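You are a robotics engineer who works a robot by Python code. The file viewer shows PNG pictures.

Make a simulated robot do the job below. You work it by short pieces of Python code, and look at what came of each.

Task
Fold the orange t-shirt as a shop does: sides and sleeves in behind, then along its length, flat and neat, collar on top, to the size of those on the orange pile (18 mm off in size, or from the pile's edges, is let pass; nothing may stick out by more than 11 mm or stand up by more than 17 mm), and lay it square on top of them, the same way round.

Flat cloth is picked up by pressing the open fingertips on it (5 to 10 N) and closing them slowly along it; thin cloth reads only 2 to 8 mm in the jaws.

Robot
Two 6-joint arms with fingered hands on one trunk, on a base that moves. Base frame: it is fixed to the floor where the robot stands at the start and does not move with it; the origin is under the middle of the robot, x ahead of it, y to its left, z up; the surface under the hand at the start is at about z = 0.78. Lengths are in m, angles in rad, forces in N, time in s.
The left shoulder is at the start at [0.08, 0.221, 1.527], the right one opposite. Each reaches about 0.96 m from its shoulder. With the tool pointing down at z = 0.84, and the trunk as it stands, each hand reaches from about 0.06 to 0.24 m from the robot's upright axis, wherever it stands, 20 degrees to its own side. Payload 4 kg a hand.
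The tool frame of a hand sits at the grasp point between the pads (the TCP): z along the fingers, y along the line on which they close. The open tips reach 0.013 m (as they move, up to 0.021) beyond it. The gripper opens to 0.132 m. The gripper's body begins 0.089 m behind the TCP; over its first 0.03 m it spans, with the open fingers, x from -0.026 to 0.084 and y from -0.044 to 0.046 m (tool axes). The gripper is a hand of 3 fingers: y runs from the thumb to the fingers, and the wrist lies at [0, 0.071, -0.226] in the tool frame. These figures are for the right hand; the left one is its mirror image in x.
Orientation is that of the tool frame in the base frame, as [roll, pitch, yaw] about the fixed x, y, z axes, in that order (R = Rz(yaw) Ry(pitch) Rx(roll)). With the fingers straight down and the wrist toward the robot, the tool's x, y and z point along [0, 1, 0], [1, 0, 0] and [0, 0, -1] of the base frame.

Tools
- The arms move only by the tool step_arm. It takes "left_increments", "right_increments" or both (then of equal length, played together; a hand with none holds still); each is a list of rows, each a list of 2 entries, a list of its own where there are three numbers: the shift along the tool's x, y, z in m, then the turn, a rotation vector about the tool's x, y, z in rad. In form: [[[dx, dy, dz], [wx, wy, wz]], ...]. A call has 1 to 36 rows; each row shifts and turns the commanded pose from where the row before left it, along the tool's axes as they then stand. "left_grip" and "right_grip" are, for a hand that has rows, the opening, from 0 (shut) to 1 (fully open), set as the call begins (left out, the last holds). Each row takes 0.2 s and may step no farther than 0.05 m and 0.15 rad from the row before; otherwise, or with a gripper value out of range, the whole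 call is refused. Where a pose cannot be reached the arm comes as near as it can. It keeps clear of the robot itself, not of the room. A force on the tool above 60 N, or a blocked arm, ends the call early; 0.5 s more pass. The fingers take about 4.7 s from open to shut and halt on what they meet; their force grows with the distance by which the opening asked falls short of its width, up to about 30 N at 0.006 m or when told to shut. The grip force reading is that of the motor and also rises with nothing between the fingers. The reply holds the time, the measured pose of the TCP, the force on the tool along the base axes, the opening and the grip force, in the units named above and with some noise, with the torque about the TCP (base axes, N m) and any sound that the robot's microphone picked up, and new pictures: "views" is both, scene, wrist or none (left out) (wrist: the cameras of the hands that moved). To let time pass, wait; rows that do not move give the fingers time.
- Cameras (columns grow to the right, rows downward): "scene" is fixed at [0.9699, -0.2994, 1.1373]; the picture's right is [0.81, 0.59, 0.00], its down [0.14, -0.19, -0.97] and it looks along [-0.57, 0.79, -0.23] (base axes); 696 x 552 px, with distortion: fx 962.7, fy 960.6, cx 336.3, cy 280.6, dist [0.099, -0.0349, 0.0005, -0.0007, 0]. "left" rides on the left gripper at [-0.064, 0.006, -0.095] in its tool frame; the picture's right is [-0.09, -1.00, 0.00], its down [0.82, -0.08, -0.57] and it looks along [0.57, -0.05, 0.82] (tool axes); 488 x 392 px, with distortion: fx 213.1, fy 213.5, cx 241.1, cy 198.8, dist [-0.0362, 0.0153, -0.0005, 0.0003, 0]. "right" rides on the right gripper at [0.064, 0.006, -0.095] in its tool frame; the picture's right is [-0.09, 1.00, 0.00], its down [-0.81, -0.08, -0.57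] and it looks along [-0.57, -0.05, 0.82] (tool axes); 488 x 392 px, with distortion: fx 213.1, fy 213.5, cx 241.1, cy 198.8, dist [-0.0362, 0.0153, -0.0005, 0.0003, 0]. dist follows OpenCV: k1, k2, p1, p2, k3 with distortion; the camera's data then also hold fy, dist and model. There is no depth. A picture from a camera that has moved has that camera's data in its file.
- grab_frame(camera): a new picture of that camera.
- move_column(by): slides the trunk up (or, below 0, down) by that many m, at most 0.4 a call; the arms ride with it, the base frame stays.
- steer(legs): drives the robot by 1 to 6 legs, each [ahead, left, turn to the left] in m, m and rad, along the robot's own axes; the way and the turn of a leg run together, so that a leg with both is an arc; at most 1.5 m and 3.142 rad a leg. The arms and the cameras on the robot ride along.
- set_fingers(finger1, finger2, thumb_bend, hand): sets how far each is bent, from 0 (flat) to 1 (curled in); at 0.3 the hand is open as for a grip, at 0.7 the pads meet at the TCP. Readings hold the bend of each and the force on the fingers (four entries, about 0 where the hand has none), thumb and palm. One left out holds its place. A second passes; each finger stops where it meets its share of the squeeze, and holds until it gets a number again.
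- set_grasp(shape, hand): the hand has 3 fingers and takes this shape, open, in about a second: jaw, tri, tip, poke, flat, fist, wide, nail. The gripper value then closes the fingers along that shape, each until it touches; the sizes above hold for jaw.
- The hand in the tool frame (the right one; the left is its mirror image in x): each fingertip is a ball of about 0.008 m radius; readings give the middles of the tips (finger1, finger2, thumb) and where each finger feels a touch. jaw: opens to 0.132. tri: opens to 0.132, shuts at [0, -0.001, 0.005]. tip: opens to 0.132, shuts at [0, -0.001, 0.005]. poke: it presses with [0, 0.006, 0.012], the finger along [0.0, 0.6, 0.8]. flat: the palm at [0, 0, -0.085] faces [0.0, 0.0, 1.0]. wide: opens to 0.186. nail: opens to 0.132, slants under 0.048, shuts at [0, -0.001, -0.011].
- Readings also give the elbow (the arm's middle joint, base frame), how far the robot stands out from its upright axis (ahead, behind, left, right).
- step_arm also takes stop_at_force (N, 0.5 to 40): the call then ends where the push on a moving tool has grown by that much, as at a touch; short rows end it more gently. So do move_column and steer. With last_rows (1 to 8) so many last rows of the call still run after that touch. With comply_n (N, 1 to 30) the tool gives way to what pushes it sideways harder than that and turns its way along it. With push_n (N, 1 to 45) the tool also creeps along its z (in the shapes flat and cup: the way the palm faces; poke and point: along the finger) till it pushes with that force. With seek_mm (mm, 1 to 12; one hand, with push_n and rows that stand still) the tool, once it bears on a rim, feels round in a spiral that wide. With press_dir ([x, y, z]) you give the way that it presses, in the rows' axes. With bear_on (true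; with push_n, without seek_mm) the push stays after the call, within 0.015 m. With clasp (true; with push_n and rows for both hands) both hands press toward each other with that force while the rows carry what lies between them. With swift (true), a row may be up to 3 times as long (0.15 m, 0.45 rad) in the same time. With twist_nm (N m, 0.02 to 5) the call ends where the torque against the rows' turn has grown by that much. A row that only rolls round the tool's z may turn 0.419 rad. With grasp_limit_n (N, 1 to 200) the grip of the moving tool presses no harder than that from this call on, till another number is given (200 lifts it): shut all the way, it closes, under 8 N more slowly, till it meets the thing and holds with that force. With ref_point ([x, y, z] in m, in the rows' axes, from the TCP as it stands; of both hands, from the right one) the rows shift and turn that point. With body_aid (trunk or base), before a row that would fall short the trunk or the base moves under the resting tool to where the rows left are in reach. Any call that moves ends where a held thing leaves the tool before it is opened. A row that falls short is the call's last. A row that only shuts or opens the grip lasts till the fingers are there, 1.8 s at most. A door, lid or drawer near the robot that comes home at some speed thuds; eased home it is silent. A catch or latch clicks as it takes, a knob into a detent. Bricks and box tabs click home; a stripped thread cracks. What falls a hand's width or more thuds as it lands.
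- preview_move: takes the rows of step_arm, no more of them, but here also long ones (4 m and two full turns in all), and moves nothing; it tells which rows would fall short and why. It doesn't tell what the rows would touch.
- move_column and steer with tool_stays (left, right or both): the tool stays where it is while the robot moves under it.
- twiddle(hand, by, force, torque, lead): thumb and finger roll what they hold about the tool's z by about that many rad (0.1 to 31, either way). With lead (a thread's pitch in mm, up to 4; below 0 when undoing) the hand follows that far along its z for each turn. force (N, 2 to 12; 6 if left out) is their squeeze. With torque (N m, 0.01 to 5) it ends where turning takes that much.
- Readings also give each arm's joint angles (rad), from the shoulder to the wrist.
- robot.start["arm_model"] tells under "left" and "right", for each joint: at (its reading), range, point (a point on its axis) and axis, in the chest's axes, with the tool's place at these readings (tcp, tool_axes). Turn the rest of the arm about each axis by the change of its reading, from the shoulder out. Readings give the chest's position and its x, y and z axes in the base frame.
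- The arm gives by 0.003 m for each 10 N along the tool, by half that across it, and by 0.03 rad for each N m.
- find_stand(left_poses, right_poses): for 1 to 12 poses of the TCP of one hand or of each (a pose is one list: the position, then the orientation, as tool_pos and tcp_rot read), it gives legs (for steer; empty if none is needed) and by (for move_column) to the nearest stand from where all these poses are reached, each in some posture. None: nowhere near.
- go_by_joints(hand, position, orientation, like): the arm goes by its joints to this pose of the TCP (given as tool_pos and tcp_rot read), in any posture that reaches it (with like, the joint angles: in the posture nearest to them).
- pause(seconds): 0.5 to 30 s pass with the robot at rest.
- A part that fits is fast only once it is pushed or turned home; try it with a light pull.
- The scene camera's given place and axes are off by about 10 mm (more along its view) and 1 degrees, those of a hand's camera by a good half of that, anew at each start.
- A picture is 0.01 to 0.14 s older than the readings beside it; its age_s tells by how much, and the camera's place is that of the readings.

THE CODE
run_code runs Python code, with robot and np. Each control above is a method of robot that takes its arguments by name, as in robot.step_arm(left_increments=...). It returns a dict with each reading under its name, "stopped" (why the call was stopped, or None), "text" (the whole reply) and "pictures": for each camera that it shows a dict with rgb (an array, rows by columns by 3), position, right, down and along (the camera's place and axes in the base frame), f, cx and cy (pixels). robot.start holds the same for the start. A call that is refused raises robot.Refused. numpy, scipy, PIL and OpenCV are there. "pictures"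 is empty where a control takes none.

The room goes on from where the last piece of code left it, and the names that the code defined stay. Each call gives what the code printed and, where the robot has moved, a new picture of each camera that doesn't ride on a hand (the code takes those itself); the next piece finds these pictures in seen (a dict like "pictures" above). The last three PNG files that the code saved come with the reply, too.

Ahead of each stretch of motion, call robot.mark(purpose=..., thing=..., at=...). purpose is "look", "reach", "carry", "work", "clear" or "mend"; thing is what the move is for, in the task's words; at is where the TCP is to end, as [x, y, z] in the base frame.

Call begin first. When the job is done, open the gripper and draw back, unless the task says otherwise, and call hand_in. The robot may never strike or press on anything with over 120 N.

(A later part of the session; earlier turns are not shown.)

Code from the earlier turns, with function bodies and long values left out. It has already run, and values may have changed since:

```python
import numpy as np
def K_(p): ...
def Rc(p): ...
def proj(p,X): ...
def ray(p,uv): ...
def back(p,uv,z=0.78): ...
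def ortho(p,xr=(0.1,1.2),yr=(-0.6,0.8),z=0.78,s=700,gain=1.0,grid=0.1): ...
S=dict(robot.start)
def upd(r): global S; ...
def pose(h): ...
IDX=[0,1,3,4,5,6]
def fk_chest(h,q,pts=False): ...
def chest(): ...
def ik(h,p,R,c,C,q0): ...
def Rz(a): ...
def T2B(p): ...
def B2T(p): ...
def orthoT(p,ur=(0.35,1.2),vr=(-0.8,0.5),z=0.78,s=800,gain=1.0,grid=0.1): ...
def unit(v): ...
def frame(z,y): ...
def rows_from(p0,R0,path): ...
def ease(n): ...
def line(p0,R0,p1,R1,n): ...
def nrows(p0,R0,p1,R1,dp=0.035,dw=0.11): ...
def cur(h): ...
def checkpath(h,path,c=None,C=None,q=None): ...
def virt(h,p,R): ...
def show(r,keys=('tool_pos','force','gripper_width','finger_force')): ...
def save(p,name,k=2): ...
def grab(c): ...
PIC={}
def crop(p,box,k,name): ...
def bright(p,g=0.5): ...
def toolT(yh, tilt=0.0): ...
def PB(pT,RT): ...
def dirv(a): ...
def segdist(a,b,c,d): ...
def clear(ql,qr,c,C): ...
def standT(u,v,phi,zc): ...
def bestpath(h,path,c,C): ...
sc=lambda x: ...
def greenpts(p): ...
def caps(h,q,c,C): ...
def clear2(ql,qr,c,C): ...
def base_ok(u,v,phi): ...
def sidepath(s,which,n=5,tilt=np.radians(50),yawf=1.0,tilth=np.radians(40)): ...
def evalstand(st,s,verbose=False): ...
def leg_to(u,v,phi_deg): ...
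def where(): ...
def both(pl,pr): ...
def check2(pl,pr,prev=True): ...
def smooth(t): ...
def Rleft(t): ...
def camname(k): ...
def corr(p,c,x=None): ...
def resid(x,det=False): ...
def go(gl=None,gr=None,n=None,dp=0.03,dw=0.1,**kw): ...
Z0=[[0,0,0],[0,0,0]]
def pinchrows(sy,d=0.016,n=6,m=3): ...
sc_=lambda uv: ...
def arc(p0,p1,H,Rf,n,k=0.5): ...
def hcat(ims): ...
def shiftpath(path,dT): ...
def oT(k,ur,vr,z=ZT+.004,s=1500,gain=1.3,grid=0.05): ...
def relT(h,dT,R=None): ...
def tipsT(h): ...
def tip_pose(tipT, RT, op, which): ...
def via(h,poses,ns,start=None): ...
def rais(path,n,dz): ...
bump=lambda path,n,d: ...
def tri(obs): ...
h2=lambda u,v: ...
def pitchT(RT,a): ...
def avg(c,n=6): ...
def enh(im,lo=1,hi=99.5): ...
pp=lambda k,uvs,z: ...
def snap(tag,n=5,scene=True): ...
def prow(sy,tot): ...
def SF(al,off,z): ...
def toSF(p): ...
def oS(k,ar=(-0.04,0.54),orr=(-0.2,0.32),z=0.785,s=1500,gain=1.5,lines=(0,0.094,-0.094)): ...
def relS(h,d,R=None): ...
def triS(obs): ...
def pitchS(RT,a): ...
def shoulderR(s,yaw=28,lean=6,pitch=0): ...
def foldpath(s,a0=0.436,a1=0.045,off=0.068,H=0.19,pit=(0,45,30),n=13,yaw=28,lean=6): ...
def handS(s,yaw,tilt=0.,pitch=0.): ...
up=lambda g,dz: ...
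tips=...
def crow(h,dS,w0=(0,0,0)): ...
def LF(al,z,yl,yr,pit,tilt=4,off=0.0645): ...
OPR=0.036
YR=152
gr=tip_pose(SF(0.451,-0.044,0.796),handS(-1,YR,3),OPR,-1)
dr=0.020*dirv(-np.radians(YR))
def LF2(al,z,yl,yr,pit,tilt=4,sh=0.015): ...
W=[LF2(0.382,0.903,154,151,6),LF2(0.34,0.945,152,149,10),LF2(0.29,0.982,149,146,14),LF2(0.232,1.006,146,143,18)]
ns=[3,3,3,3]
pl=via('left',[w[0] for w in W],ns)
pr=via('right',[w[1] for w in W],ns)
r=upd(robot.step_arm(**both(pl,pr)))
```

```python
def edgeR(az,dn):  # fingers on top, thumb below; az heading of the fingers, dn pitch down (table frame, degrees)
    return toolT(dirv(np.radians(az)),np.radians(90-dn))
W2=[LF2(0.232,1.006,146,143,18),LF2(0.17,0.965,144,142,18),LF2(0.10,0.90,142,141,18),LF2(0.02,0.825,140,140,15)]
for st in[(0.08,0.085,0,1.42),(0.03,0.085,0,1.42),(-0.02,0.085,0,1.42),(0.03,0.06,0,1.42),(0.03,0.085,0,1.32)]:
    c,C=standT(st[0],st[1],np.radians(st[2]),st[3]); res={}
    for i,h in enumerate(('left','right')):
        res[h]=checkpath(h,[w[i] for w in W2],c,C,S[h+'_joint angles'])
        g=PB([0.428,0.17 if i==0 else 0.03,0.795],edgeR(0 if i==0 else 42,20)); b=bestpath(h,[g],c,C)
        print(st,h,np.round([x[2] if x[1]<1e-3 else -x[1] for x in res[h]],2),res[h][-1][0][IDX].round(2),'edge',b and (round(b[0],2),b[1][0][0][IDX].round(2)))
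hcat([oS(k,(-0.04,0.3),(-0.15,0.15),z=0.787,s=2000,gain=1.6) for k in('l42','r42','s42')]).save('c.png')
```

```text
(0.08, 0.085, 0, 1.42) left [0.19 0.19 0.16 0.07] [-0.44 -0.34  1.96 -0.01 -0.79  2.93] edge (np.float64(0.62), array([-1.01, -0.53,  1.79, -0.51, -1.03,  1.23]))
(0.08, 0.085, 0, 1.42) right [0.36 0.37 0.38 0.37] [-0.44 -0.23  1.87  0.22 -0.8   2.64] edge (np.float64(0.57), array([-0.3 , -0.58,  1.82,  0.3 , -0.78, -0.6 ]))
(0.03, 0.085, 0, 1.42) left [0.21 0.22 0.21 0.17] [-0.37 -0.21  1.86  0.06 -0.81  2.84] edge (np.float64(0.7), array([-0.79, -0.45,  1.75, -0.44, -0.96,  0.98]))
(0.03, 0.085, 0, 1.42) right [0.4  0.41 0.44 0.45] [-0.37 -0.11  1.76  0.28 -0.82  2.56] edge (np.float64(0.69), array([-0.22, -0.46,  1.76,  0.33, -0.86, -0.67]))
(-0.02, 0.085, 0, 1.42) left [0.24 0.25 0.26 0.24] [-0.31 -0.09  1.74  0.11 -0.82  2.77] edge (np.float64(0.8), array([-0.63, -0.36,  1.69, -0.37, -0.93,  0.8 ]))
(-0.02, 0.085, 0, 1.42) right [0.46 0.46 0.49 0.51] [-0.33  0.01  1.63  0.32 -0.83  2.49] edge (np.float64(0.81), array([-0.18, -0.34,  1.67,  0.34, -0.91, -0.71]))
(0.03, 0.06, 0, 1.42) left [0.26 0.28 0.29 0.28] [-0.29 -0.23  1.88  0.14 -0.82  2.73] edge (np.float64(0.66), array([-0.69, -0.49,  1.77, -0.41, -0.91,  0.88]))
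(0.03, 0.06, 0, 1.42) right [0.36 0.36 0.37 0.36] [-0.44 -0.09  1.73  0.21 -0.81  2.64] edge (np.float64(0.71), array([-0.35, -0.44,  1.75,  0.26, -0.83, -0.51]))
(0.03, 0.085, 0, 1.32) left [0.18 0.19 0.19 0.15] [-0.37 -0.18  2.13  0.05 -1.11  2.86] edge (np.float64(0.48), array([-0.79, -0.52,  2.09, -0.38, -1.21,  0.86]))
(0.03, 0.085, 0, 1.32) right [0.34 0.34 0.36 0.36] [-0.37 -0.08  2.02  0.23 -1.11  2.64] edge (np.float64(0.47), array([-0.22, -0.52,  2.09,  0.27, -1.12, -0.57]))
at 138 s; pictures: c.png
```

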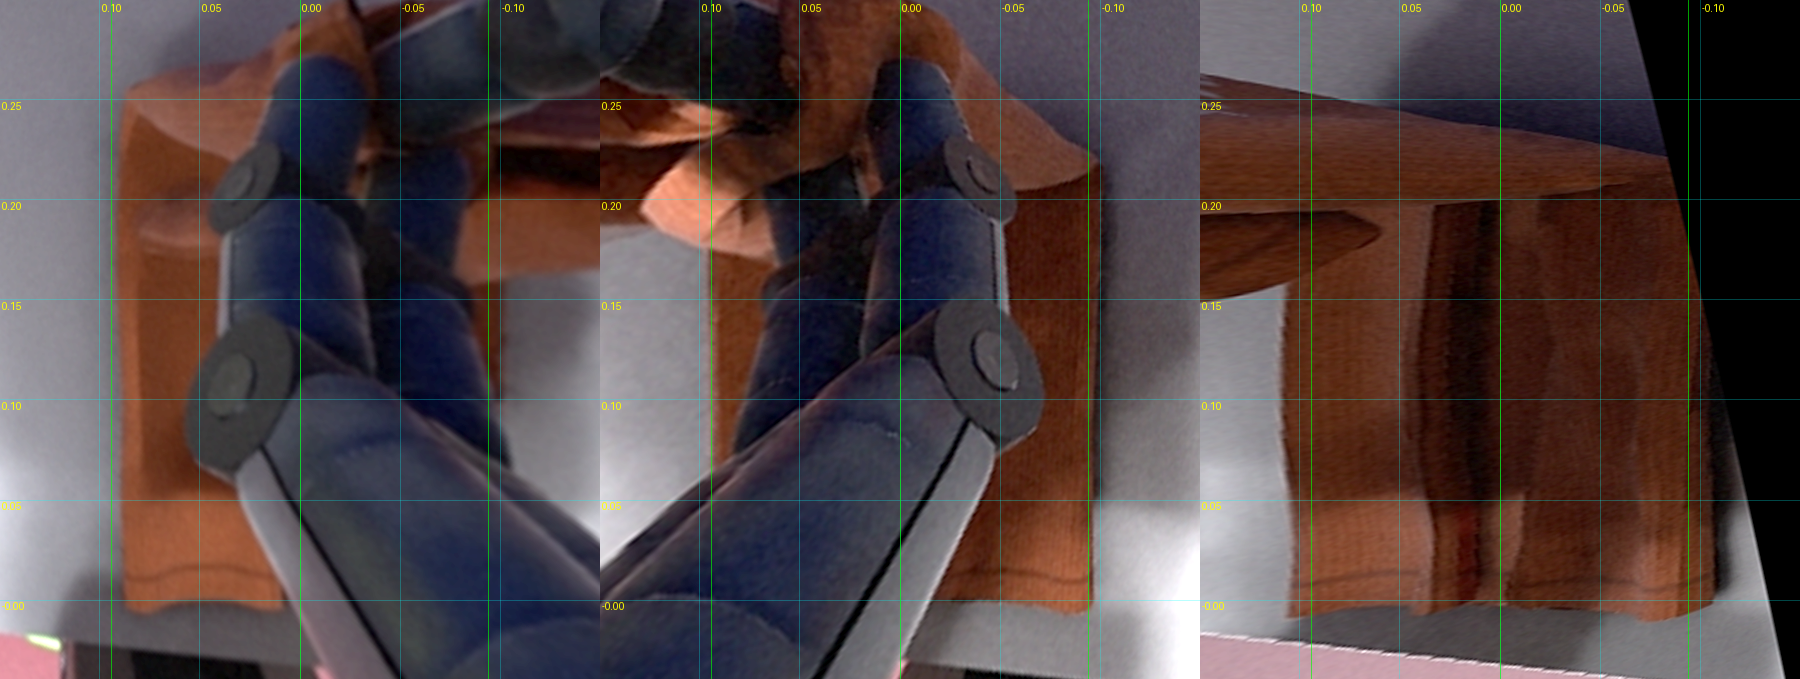

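```python
lg=leg_to(0.01,0.075,0.18); print(lg)
robot.mark(purpose='work',thing='fold the orange t-shirt along its length',at=cur('right')[0].tolist())
r=upd(robot.steer(legs=[lg],tool_stays='both')); show(r); where(); tips()
snap('43',n=3)
```

```text
[-0.2562391195640737, 0.01352893183564302, 0.0]
t 144.2 stopped None
  left T [0.7021, 0.1942, 1.0052] {'force': [0.5, -1.2, -0.8], 'gripper_width': 0.0005, 'finger_force': 30.3}
  right T [0.7163, 0.0566, 0.9898] {'force': [0.1, 0.5, -0.8], 'gripper_width': 0.0006, 'finger_force': 29.8}
stand [0.008 0.075] 0.01 chest [-0.0138, 0.0744, 1.4219]
{'left': [[0.2386, 0.0774, 1.0032], [0.2247, 0.0574, 0.9986], [0.2401, 0.0611, 1.0054]], 'right': [[0.2375, -0.084, 0.9861], [0.2239, -0.0645, 0.9831], [0.2414, -0.0666, 0.9899]]}
at 144 s; pictures: scene, a.png, b.png
```

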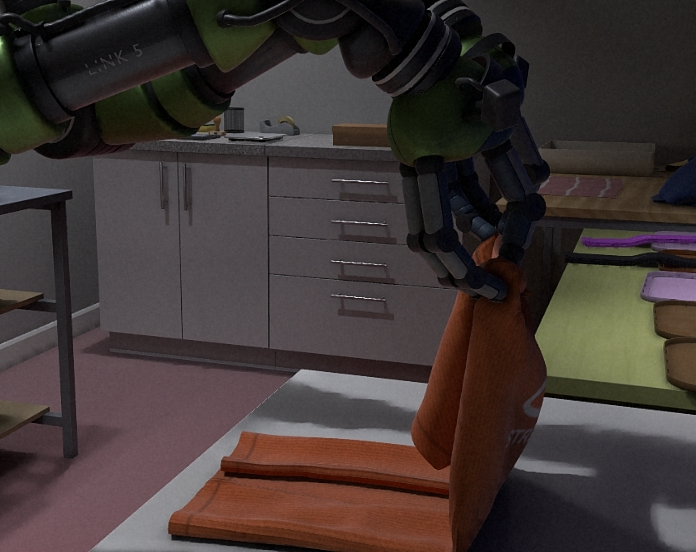

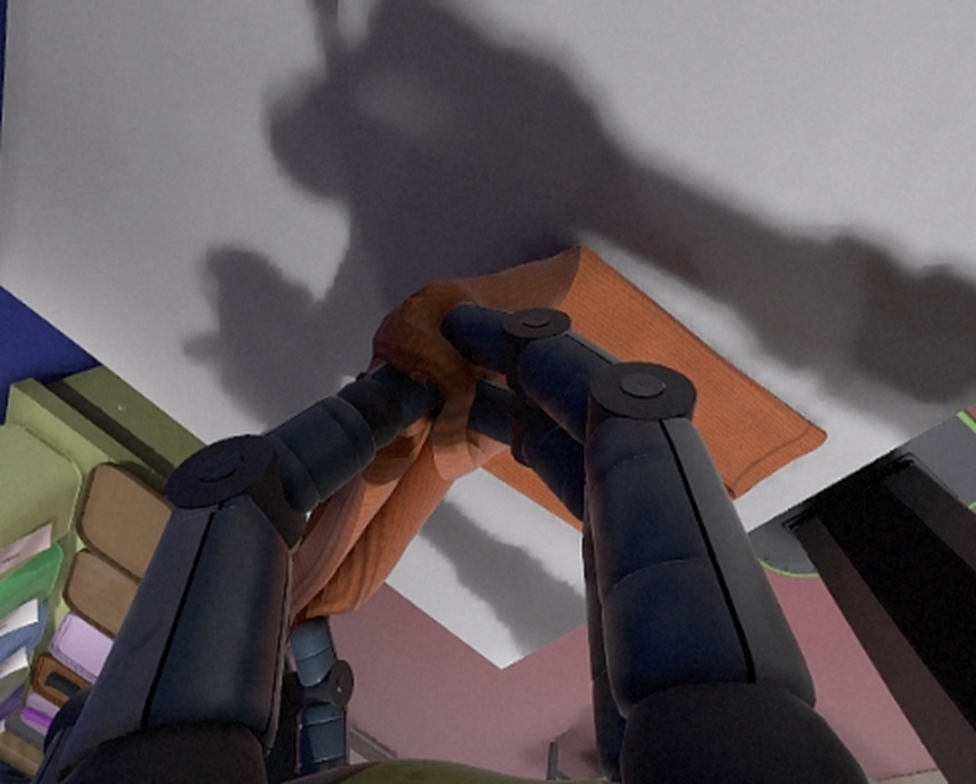

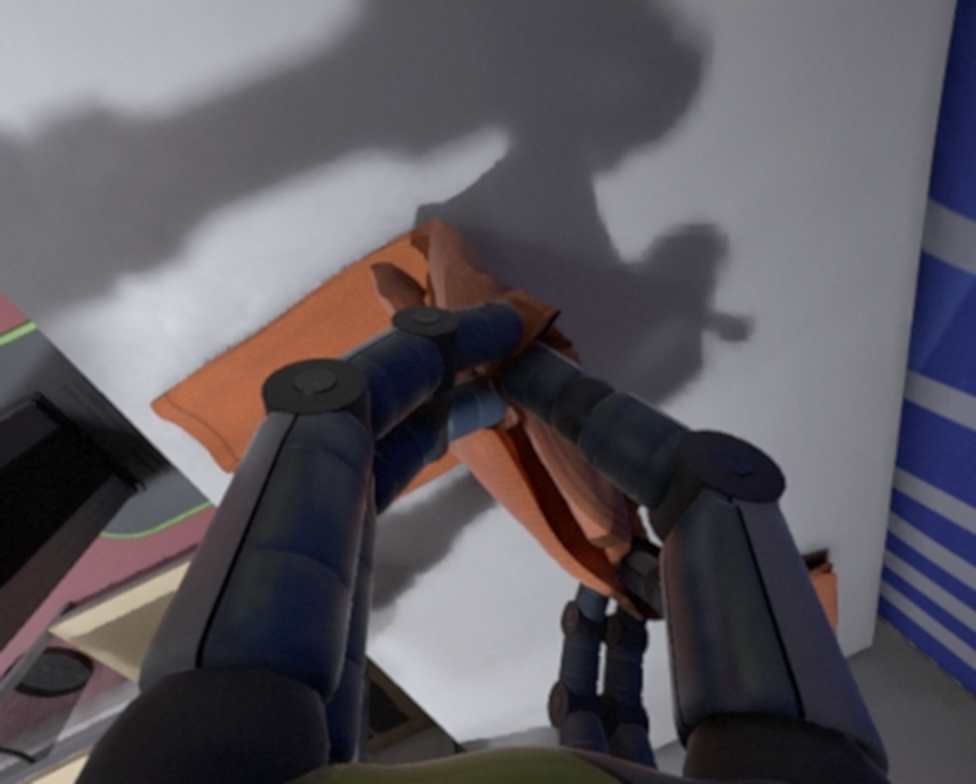

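```python
def desc(th,s):
    R0,R1=(0.238,0.206) if s>0 else (0.203,0.174)
    f=th/90; R=(R0+(R1-R0)*smooth(f))*(1-0.10*np.sin(2*np.radians(th)))
    al=0.226-R*np.sin(np.radians(th)); z=0.79+0.035*f**2+R*np.cos(np.radians(th))
    yaw=(146 if s>0 else 143)+f*(2 if s>0 else 7)
    return PB(SF(al,0.066 if s>0 else -0.073,z),handS(s,yaw,4 if s>0 else 3,18-3*f))
ths=np.arange(4,91,4.3); ths[-1]=90
pl=[desc(t,1) for t in ths]; pr=[desc(t,-1) for t in ths]
pl[0]=(pl[0][0]-[0,0,0.008],pl[0][1])
check2(pl,pr)
robot.mark(purpose='work',thing='fold the orange t-shirt along its length',at=pr[-1][0].tolist())
r=upd(robot.step_arm(**both(pl[:10],pr[:10]))); show(r); tips()
PL,PR=pl,pr
snap('44',n=3)
crop(bright(PIC['s44'],0.7),(140,250,560,552),3,'c.png')
```

```text
err 0.0 0.0 margin 0.02 0.19 clear [0.04 0.05 0.04 0.04 0.04 0.04 0.04 0.04 0.04 0.04 0.04 0.04 0.04 0.04 0.04 0.04 0.04 0.04 0.04 0.04 0.04]
end q [-0.34 -0.17  1.82 -0.02 -0.79  2.99] [-0.39 -0.02  1.66  0.12 -0.77  2.81]
every row is in reach
left fingertips at the last pose, as now bent (base frame): [[0.404, 0.34, 0.823], [0.401, 0.317, 0.819], [0.414, 0.327, 0.825]]
right fingertips at the last pose, as now bent (base frame): [[0.502, 0.207, 0.821], [0.482, 0.221, 0.819], [0.5, 0.226, 0.824]]
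t 146.9 stopped None
  left T [0.5598, 0.1793, 0.9456] {'force': [0.7, -1.3, -0.6], 'gripper_width': 0.0005, 'finger_force': 30.4}
  right T [0.5949, 0.0439, 0.9237] {'force': [-0.7, 1.1, 0.2], 'gripper_width': 0.0006, 'finger_force': 30.4}
{'left': [[0.0955, 0.0775, 0.9434], [0.0816, 0.0573, 0.9392], [0.0971, 0.0612, 0.9457]], 'right': [[0.1147, -0.0842, 0.9197], [0.1022, -0.0639, 0.9173], [0.1197, -0.0671, 0.9236]]}
at 147 s; pictures: scene, a.png, b.png, c.png
```

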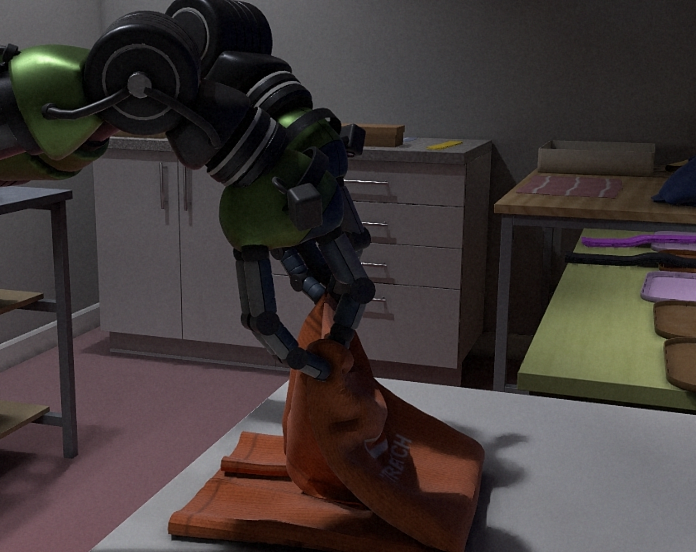

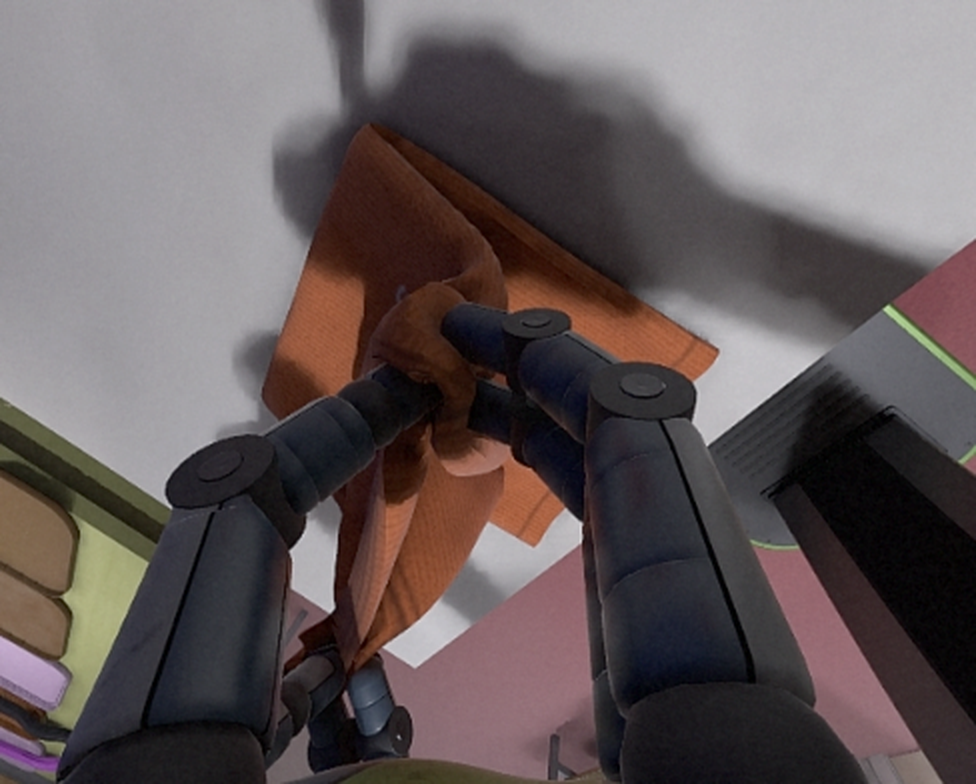

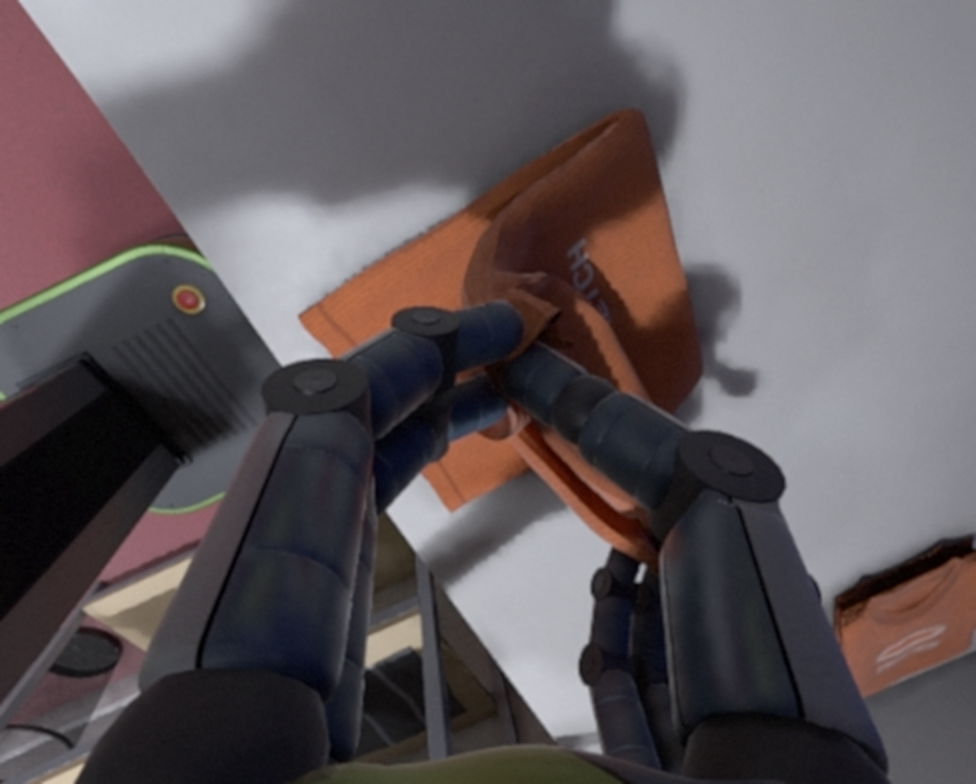

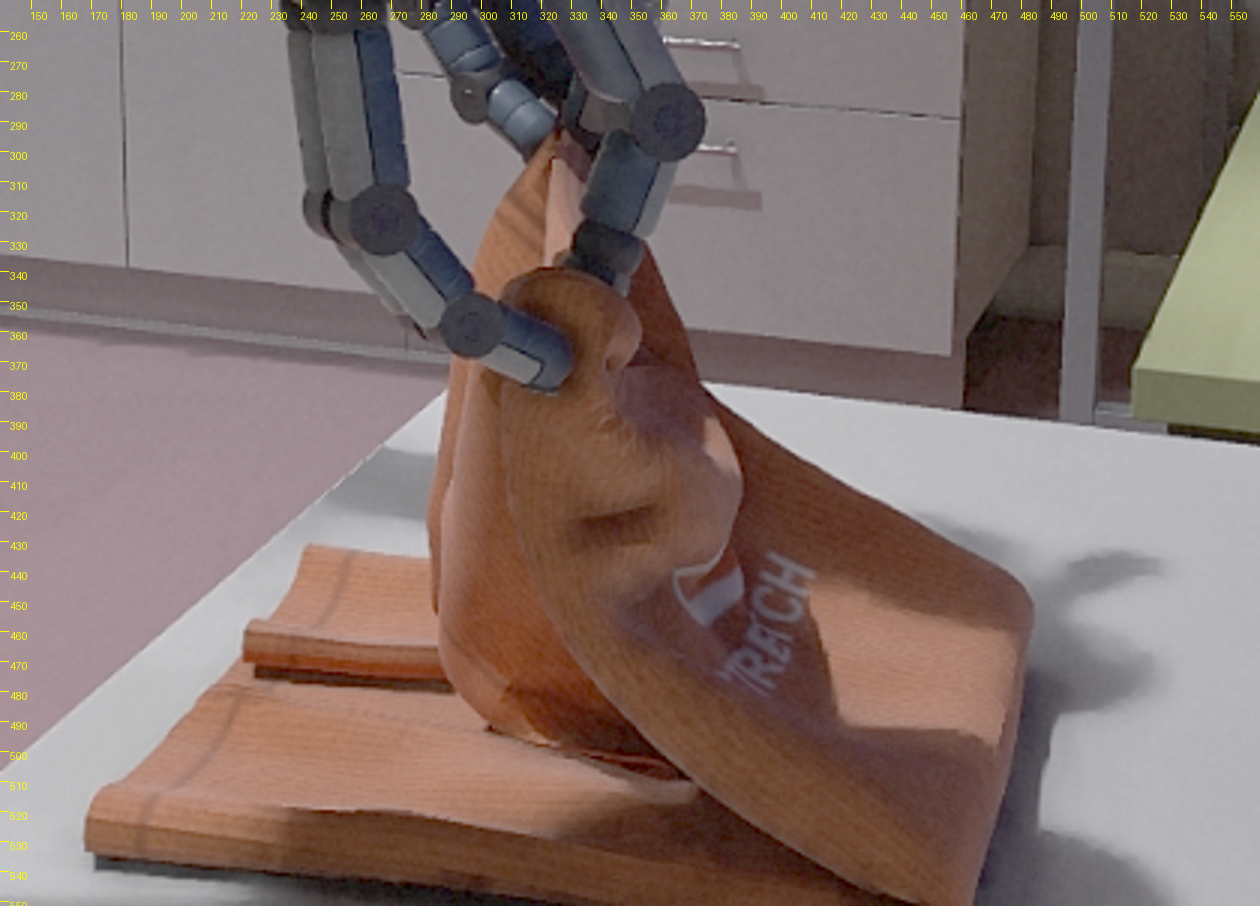

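```python
import inspect
for i,(a,b) in enumerate(zip(PL,PR)):
    print(i, np.round(toSF(B2T(a[0])),3) if callable(B2T) else None, np.round(toSF(B2T(b[0])),3) if callable(B2T) else None)
print(type(B2T),type(T2B))
print(cur('left')[0],cur('right')[0])
snap('x0')
```

```text
0 [0.21  0.066] [ 0.212 -0.073]
1 [0.193 0.066] [ 0.198 -0.073]
2 [0.177 0.066] [ 0.184 -0.073]
3 [0.162 0.066] [ 0.171 -0.073]
4 [0.147 0.066] [ 0.159 -0.073]
5 [0.134 0.066] [ 0.148 -0.073]
6 [0.122 0.066] [ 0.137 -0.073]
7 [0.11  0.066] [ 0.128 -0.073]
8 [0.1   0.066] [ 0.118 -0.073]
9 [0.09  0.066] [ 0.11  -0.073]
10 [0.08  0.066] [ 0.102 -0.073]
11 [0.072 0.066] [ 0.095 -0.073]
12 [0.064 0.066] [ 0.089 -0.073]
13 [0.057 0.066] [ 0.083 -0.073]
14 [0.05  0.066] [ 0.077 -0.073]
15 [0.043 0.066] [ 0.072 -0.073]
16 [0.038 0.066] [ 0.067 -0.073]
17 [0.032 0.066] [ 0.062 -0.073]
18 [0.028 0.066] [ 0.058 -0.073]
19 [0.023 0.066] [ 0.055 -0.073]
20 [0.02  0.066] [ 0.052 -0.073]
<class 'function'> <class 'function'>
[0.4666 0.3575 0.9456] [0.5453 0.2419 0.9237]
at 147 s; pictures: a.png, b.png
```

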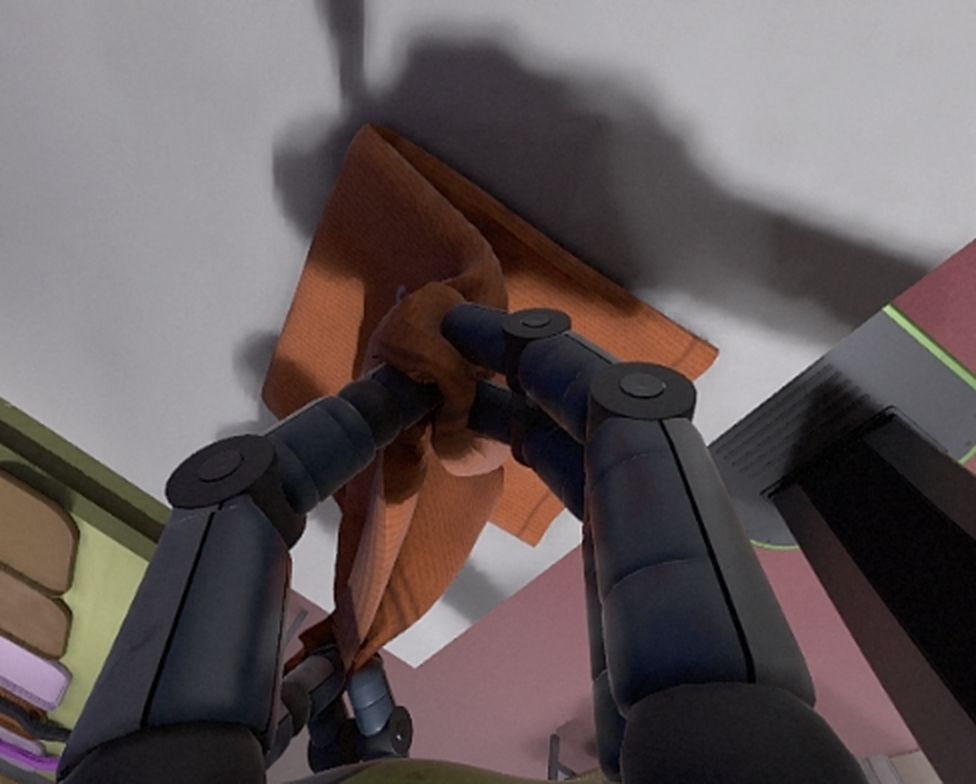

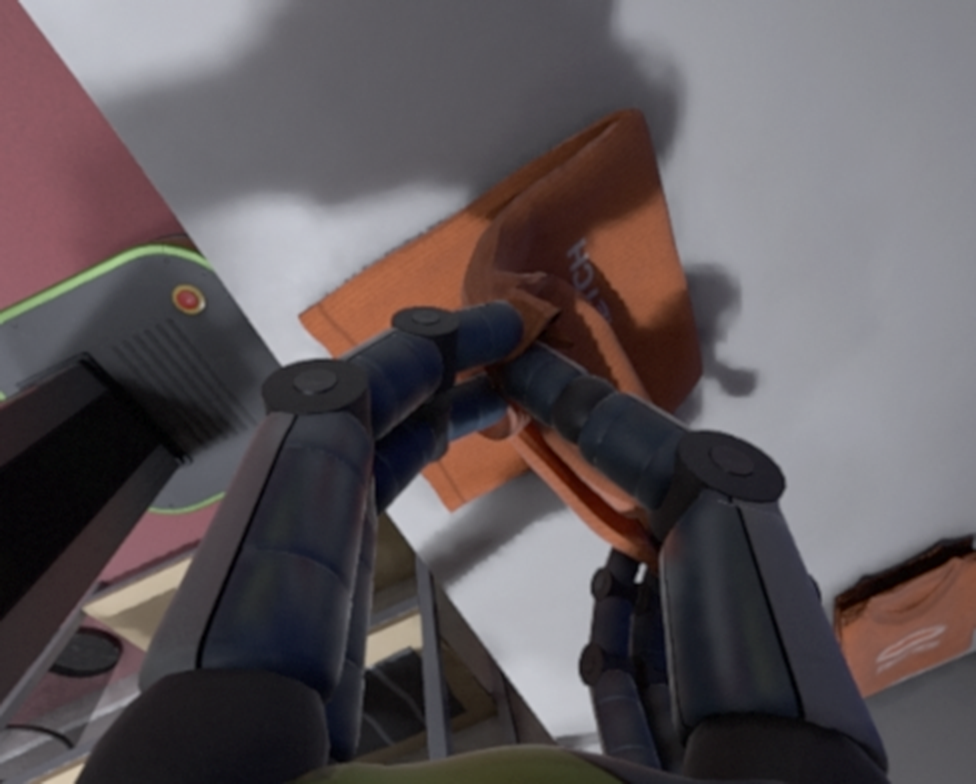

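```python
for i,(a,b) in enumerate(zip(PL,PR)):
    pa=B2T(a[0]);pb=B2T(b[0])
    print(i, np.round(toSF(pa),3), round(pa[2],3), np.round(toSF(pb),3), round(pb[2],3))
p=PIC['sx0']
print(type(p), p.keys() if isinstance(p,dict) else None)
save(p,'a.png',2)
```

```text
0 [0.21  0.066] 1.016 [ 0.212 -0.073] 0.99
1 [0.193 0.066] 1.018 [ 0.198 -0.073] 0.985
2 [0.177 0.066] 1.011 [ 0.184 -0.073] 0.979
3 [0.162 0.066] 1.004 [ 0.171 -0.073] 0.972
4 [0.147 0.066] 0.995 [ 0.159 -0.073] 0.965
5 [0.134 0.066] 0.986 [ 0.148 -0.073] 0.957
6 [0.122 0.066] 0.976 [ 0.137 -0.073] 0.949
7 [0.11  0.066] 0.966 [ 0.128 -0.073] 0.941
8 [0.1   0.066] 0.956 [ 0.118 -0.073] 0.932
9 [0.09  0.066] 0.946 [ 0.11  -0.073] 0.923
10 [0.08  0.066] 0.935 [ 0.102 -0.073] 0.915
11 [0.072 0.066] 0.925 [ 0.095 -0.073] 0.906
12 [0.064 0.066] 0.914 [ 0.089 -0.073] 0.897
13 [0.057 0.066] 0.904 [ 0.083 -0.073] 0.889
14 [0.05  0.066] 0.893 [ 0.077 -0.073] 0.88
15 [0.043 0.066] 0.882 [ 0.072 -0.073] 0.871
16 [0.038 0.066] 0.871 [ 0.067 -0.073] 0.862
17 [0.032 0.066] 0.86 [ 0.062 -0.073] 0.853
18 [0.028 0.066] 0.849 [ 0.058 -0.073] 0.844
19 [0.023 0.066] 0.837 [ 0.055 -0.073] 0.835
20 [0.02  0.066] 0.825 [ 0.052 -0.073] 0.825
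<class 'dict'> dict_keys(['position', 'right', 'down', 'along', 'f', 'cx', 'cy', 'fy', 'dist', 'model', 'age_s', 'rgb'])
at 147 s; pictures: a.png
```

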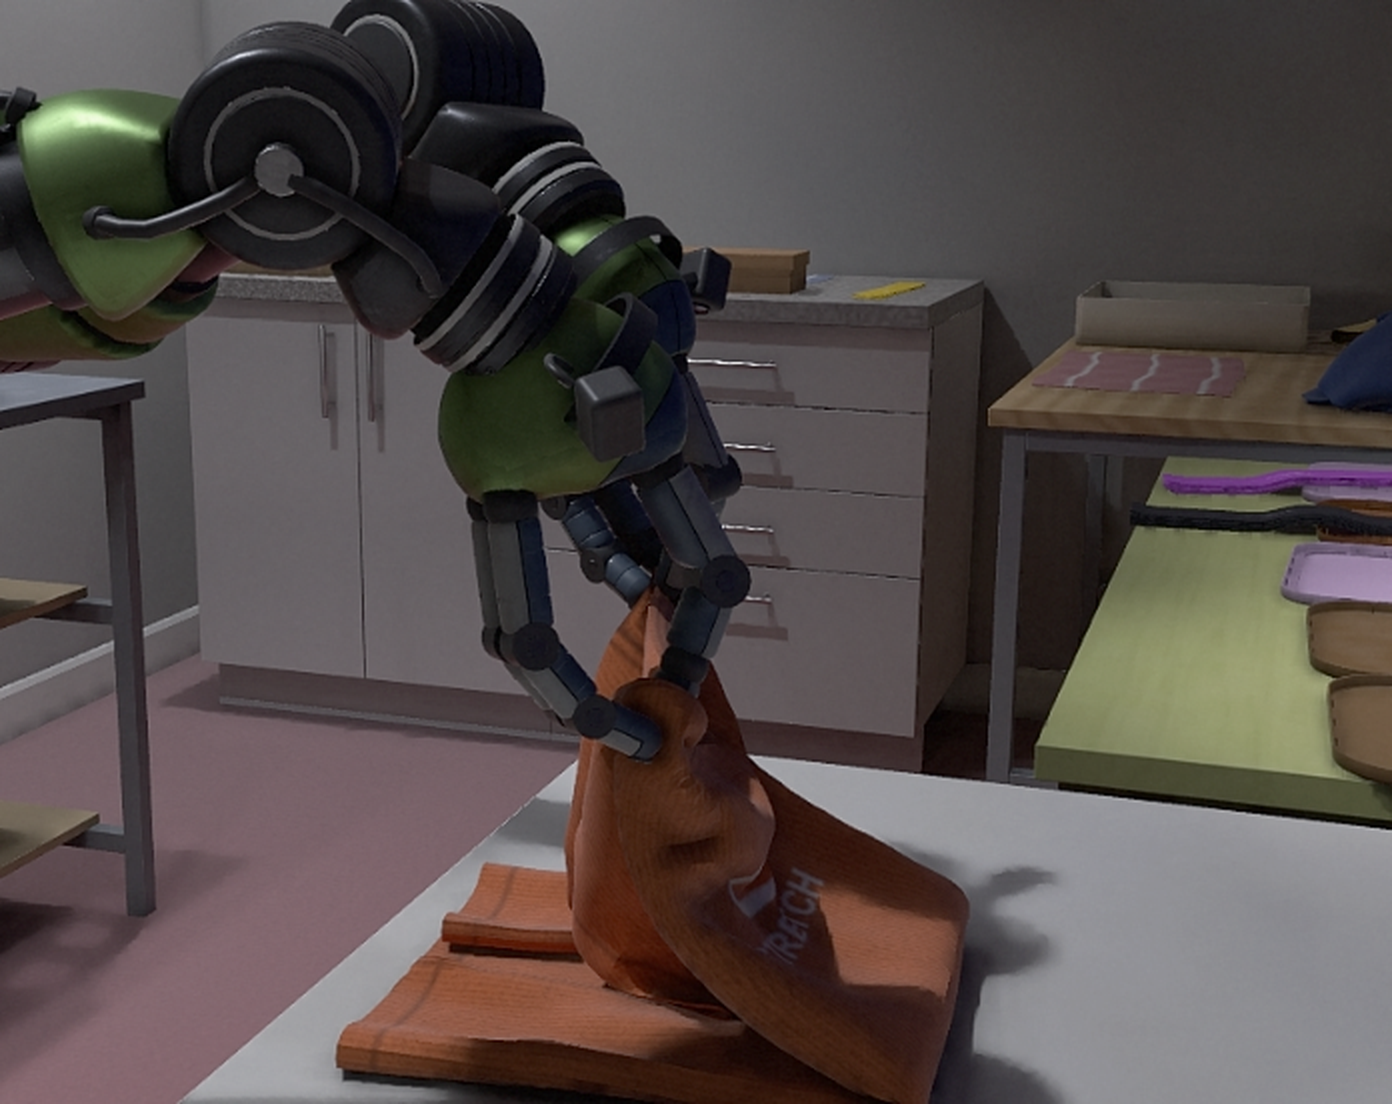

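```python
robot.mark(purpose="work", thing="orange t-shirt: fold along its length", at=[float(x) for x in PL[17][0]])
r=robot.step_arm(**both(PL[10:18],PR[10:18])); upd(r); show(r)
snap('x1')
save(PIC['sx1'],'c.png',2)
```

```text
t 149.5 stopped None
  left T [0.5031, 0.1737, 0.8604] {'force': [0.8, -1.5, -0.3], 'gripper_width': 0.0005, 'finger_force': 30.2}
  right T [0.5472, 0.0383, 0.853] {'force': [0.4, 0.6, -0.7], 'gripper_width': 0.0006, 'finger_force': 29.9}
at 150 s; pictures: scene, a.png, b.png, c.png
```

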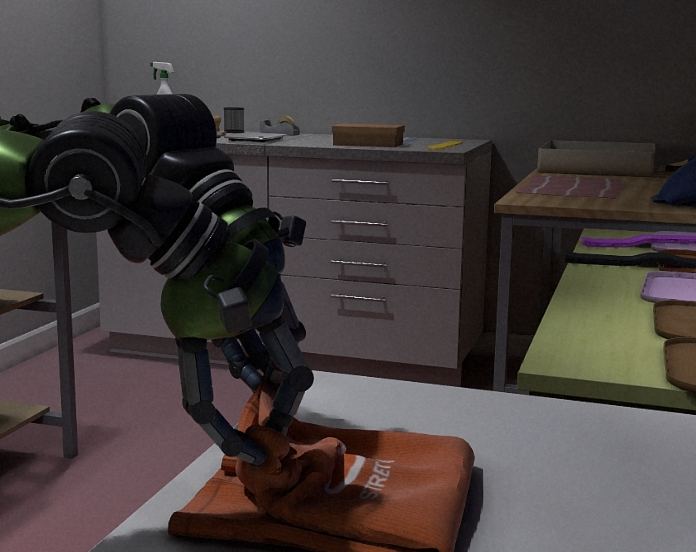

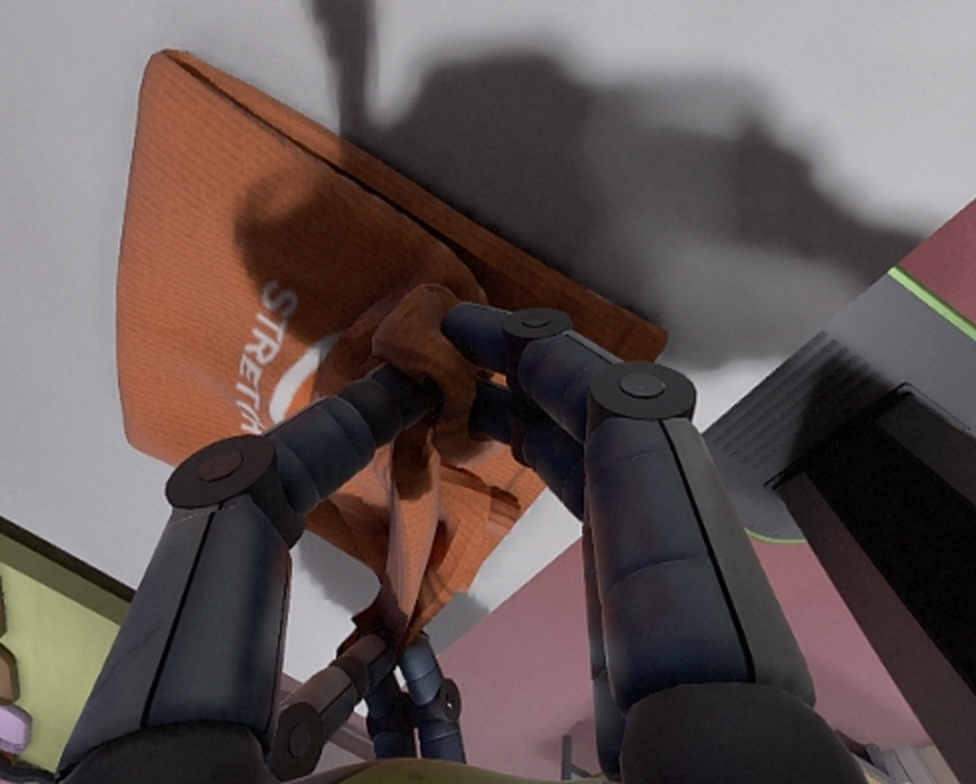

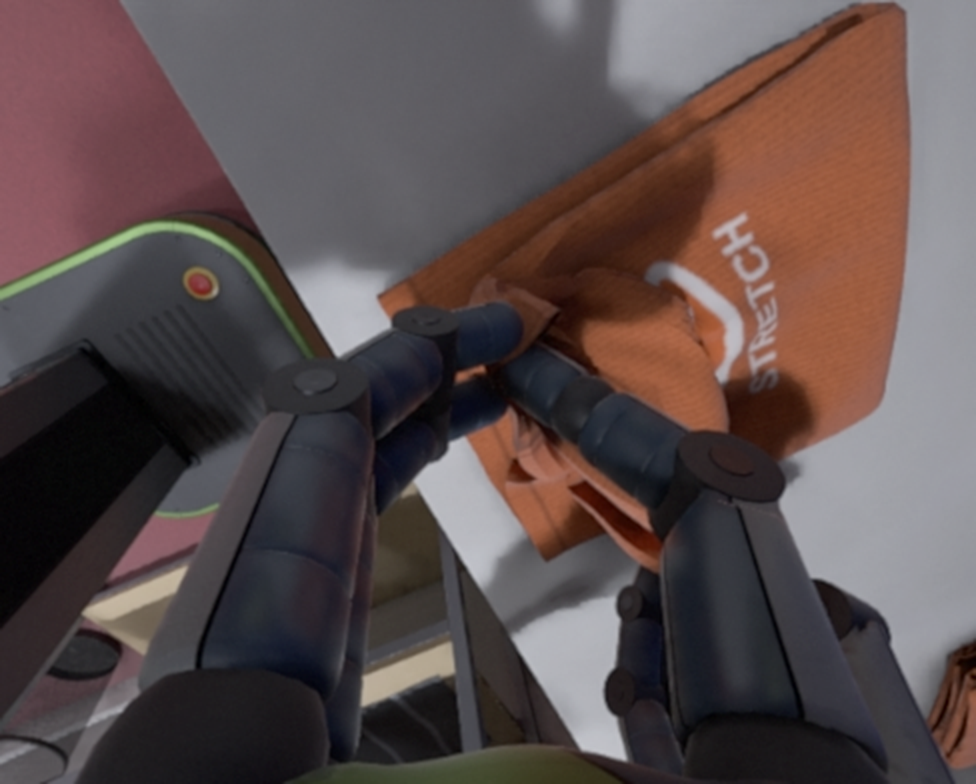

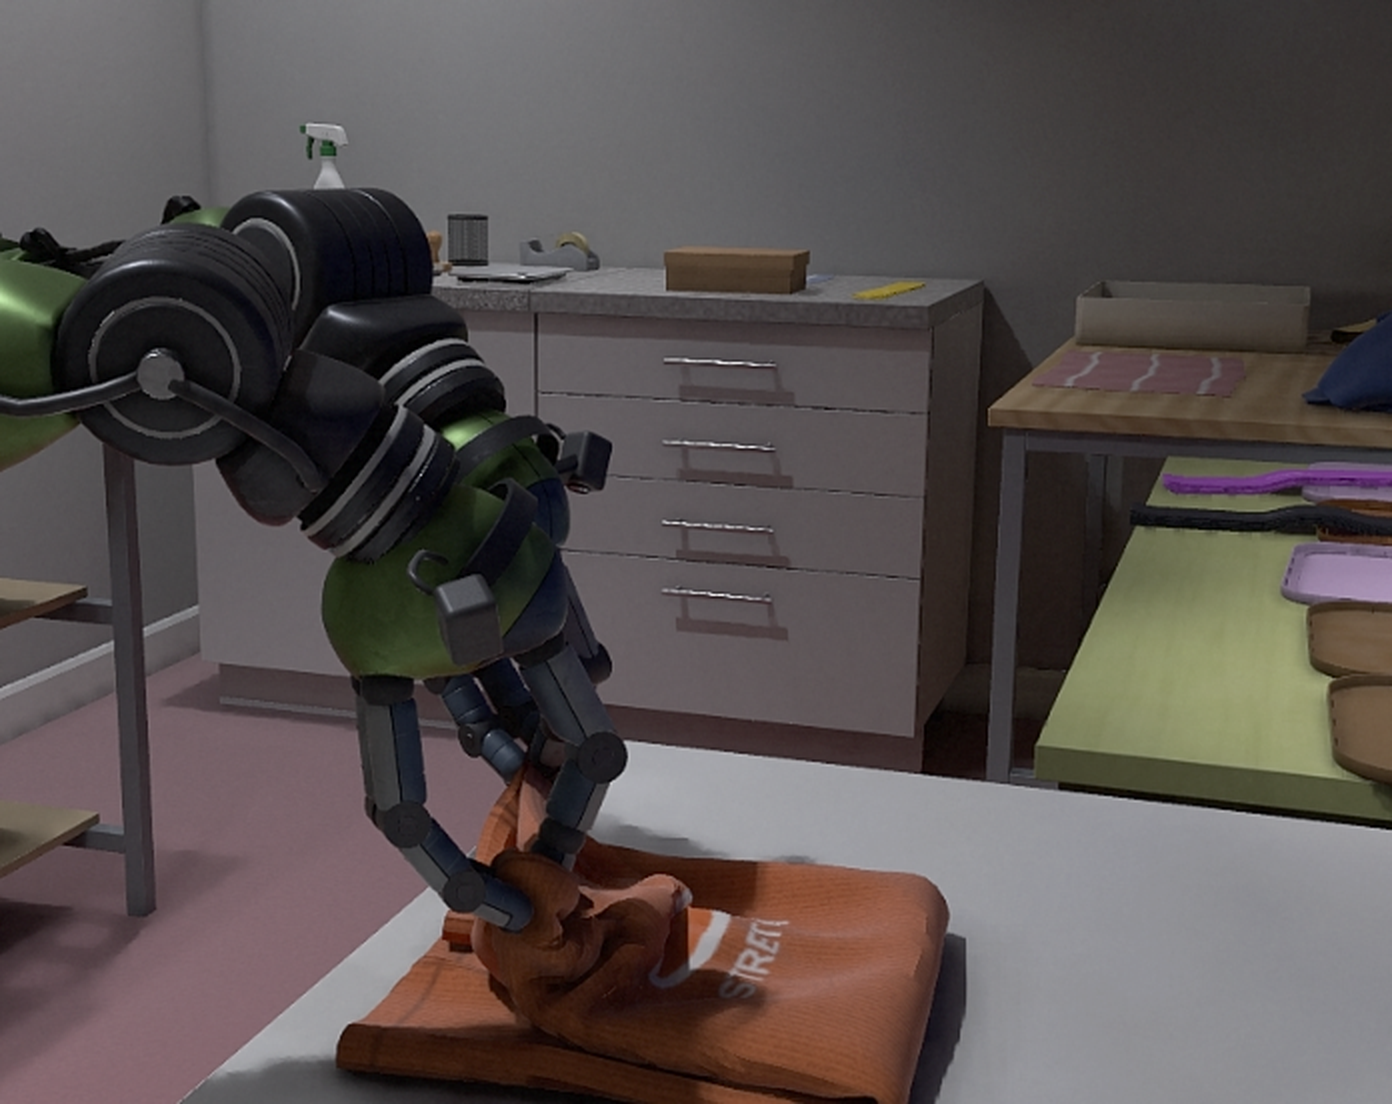

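```python
ims=[oS(k,ar=(-0.06,0.30),orr=(-0.15,0.15),z=0.795,s=2000,gain=1.3) for k in ['lx1','rx1','sx1']]
print(type(ims[0]))
im=hcat(ims); 
from PIL import Image
(im if isinstance(im,Image.Image) else Image.fromarray(im)).save('a.png')
```

```text
<class 'PIL.Image.Image'>
at 150 s; pictures: a.png
```

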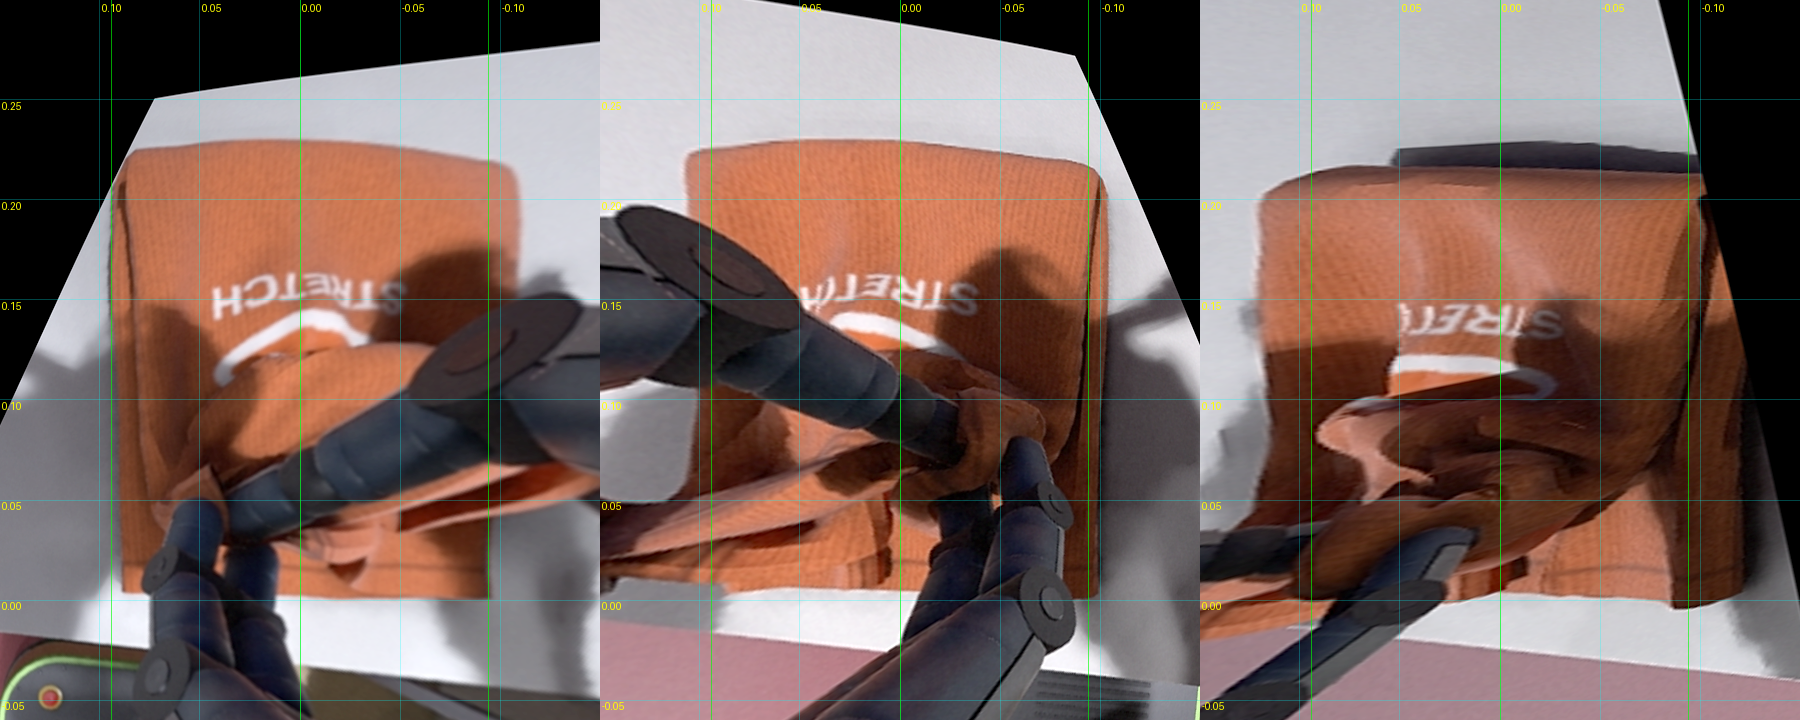

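```python
from scipy.spatial.transform import Rotation as Rot
def angd(A,B): return np.degrees(np.linalg.norm(Rot.from_matrix(A.T@B).as_rotvec()))
for s,P in ((1,PL),(-1,PR)):
    best=[]
    for yaw in range(130,170,2):
        for tilt in (0,5,10,15,20):
            for pit in (0,5,10,15,20):
                R=PB(np.zeros(3),handS(s,yaw,tilt,pit))[1]
                best.append((round(angd(R,P[-1][1]),1),yaw,tilt,pit))
    print(s,sorted(best)[:3])
print(S['left_joint angles'],S['right_joint angles'])
print(np.round(tipsT('left'),4),np.round(tipsT('right'),4))
for yl in (148,144,140):
    gl=PB(SF(0.003,0.068,0.832),handS(1,yl,0,15)); gr=PB(SF(0.033,-0.075,0.830),handS(-1,150,0,15))
    pl=line(*cur('left'),*gl,5); pr=line(*cur('right'),*gr,5)
    print(yl); check2(pl,pr)
```

```text
1 [(np.float64(1.0), 148, 5, 15), (np.float64(2.2), 146, 5, 15), (np.float64(2.2), 150, 5, 15)]
-1 [(np.float64(2.0), 150, 5, 15), (np.float64(2.8), 148, 5, 15), (np.float64(2.8), 150, 0, 10)]
[-0.332, -0.152, 0.0, 1.906, -0.009, -0.888, 2.965] [-0.38, -0.007, 0.0, 1.73, 0.134, -0.845, 2.793]
[[0.5078 0.186  0.858 ]
 [0.4964 0.1643 0.8542]
 [0.5115 0.1701 0.8603]] [[0.5525 0.0269 0.8487]
 [0.5389 0.0465 0.847 ]
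 [0.5567 0.0442 0.8528]]
148
err 0.0 0.0 margin 0.02 0.21 clear [0.05 0.05 0.05 0.05 0.06]
end q [-0.35 -0.25  1.89 -0.01 -0.71  2.99] [-0.39 -0.1   1.74  0.15 -0.72  2.79]
every row is in reach
left fingertips at the last pose, as now bent (base frame): [[0.389, 0.335, 0.829], [0.386, 0.311, 0.826], [0.398, 0.322, 0.832]]
right fingertips at the last pose, as now bent (base frame): [[0.486, 0.198, 0.826], [0.467, 0.211, 0.824], [0.484, 0.216, 0.829]]
144
err 0.0 0.0 margin 0.06 0.21 clear [0.05 0.05 0.05 0.05 0.06]
end q [-0.33 -0.25  1.89  0.07 -0.72  2.86] [-0.39 -0.1   1.74  0.15 -0.72  2.79]
every row is in reach
left fingertips at the last pose, as now bent (base frame): [[0.39, 0.335, 0.829], [0.385, 0.312, 0.826], [0.398, 0.321, 0.832]]
right fingertips at the last pose, as now bent (base frame): [[0.486, 0.198, 0.826], [0.467, 0.211, 0.824], [0.484, 0.216, 0.829]]
140
err 0.0 0.0 margin 0.07 0.21 clear [0.05 0.05 0.05 0.05 0.06]
end q [-0.32 -0.25  1.89  0.16 -0.74  2.73] [-0.39 -0.1   1.74  0.15 -0.72  2.79]
every row is in reach
left fingertips at the last pose, as now bent (base frame): [[0.39, 0.335, 0.83], [0.384, 0.312, 0.825], [0.398, 0.32, 0.832]]
right fingertips at the last pose, as now bent (base frame): [[0.486, 0.198, 0.826], [0.467, 0.211, 0.824], [0.484, 0.216, 0.829]]
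at 150 s; pictures: scene
```

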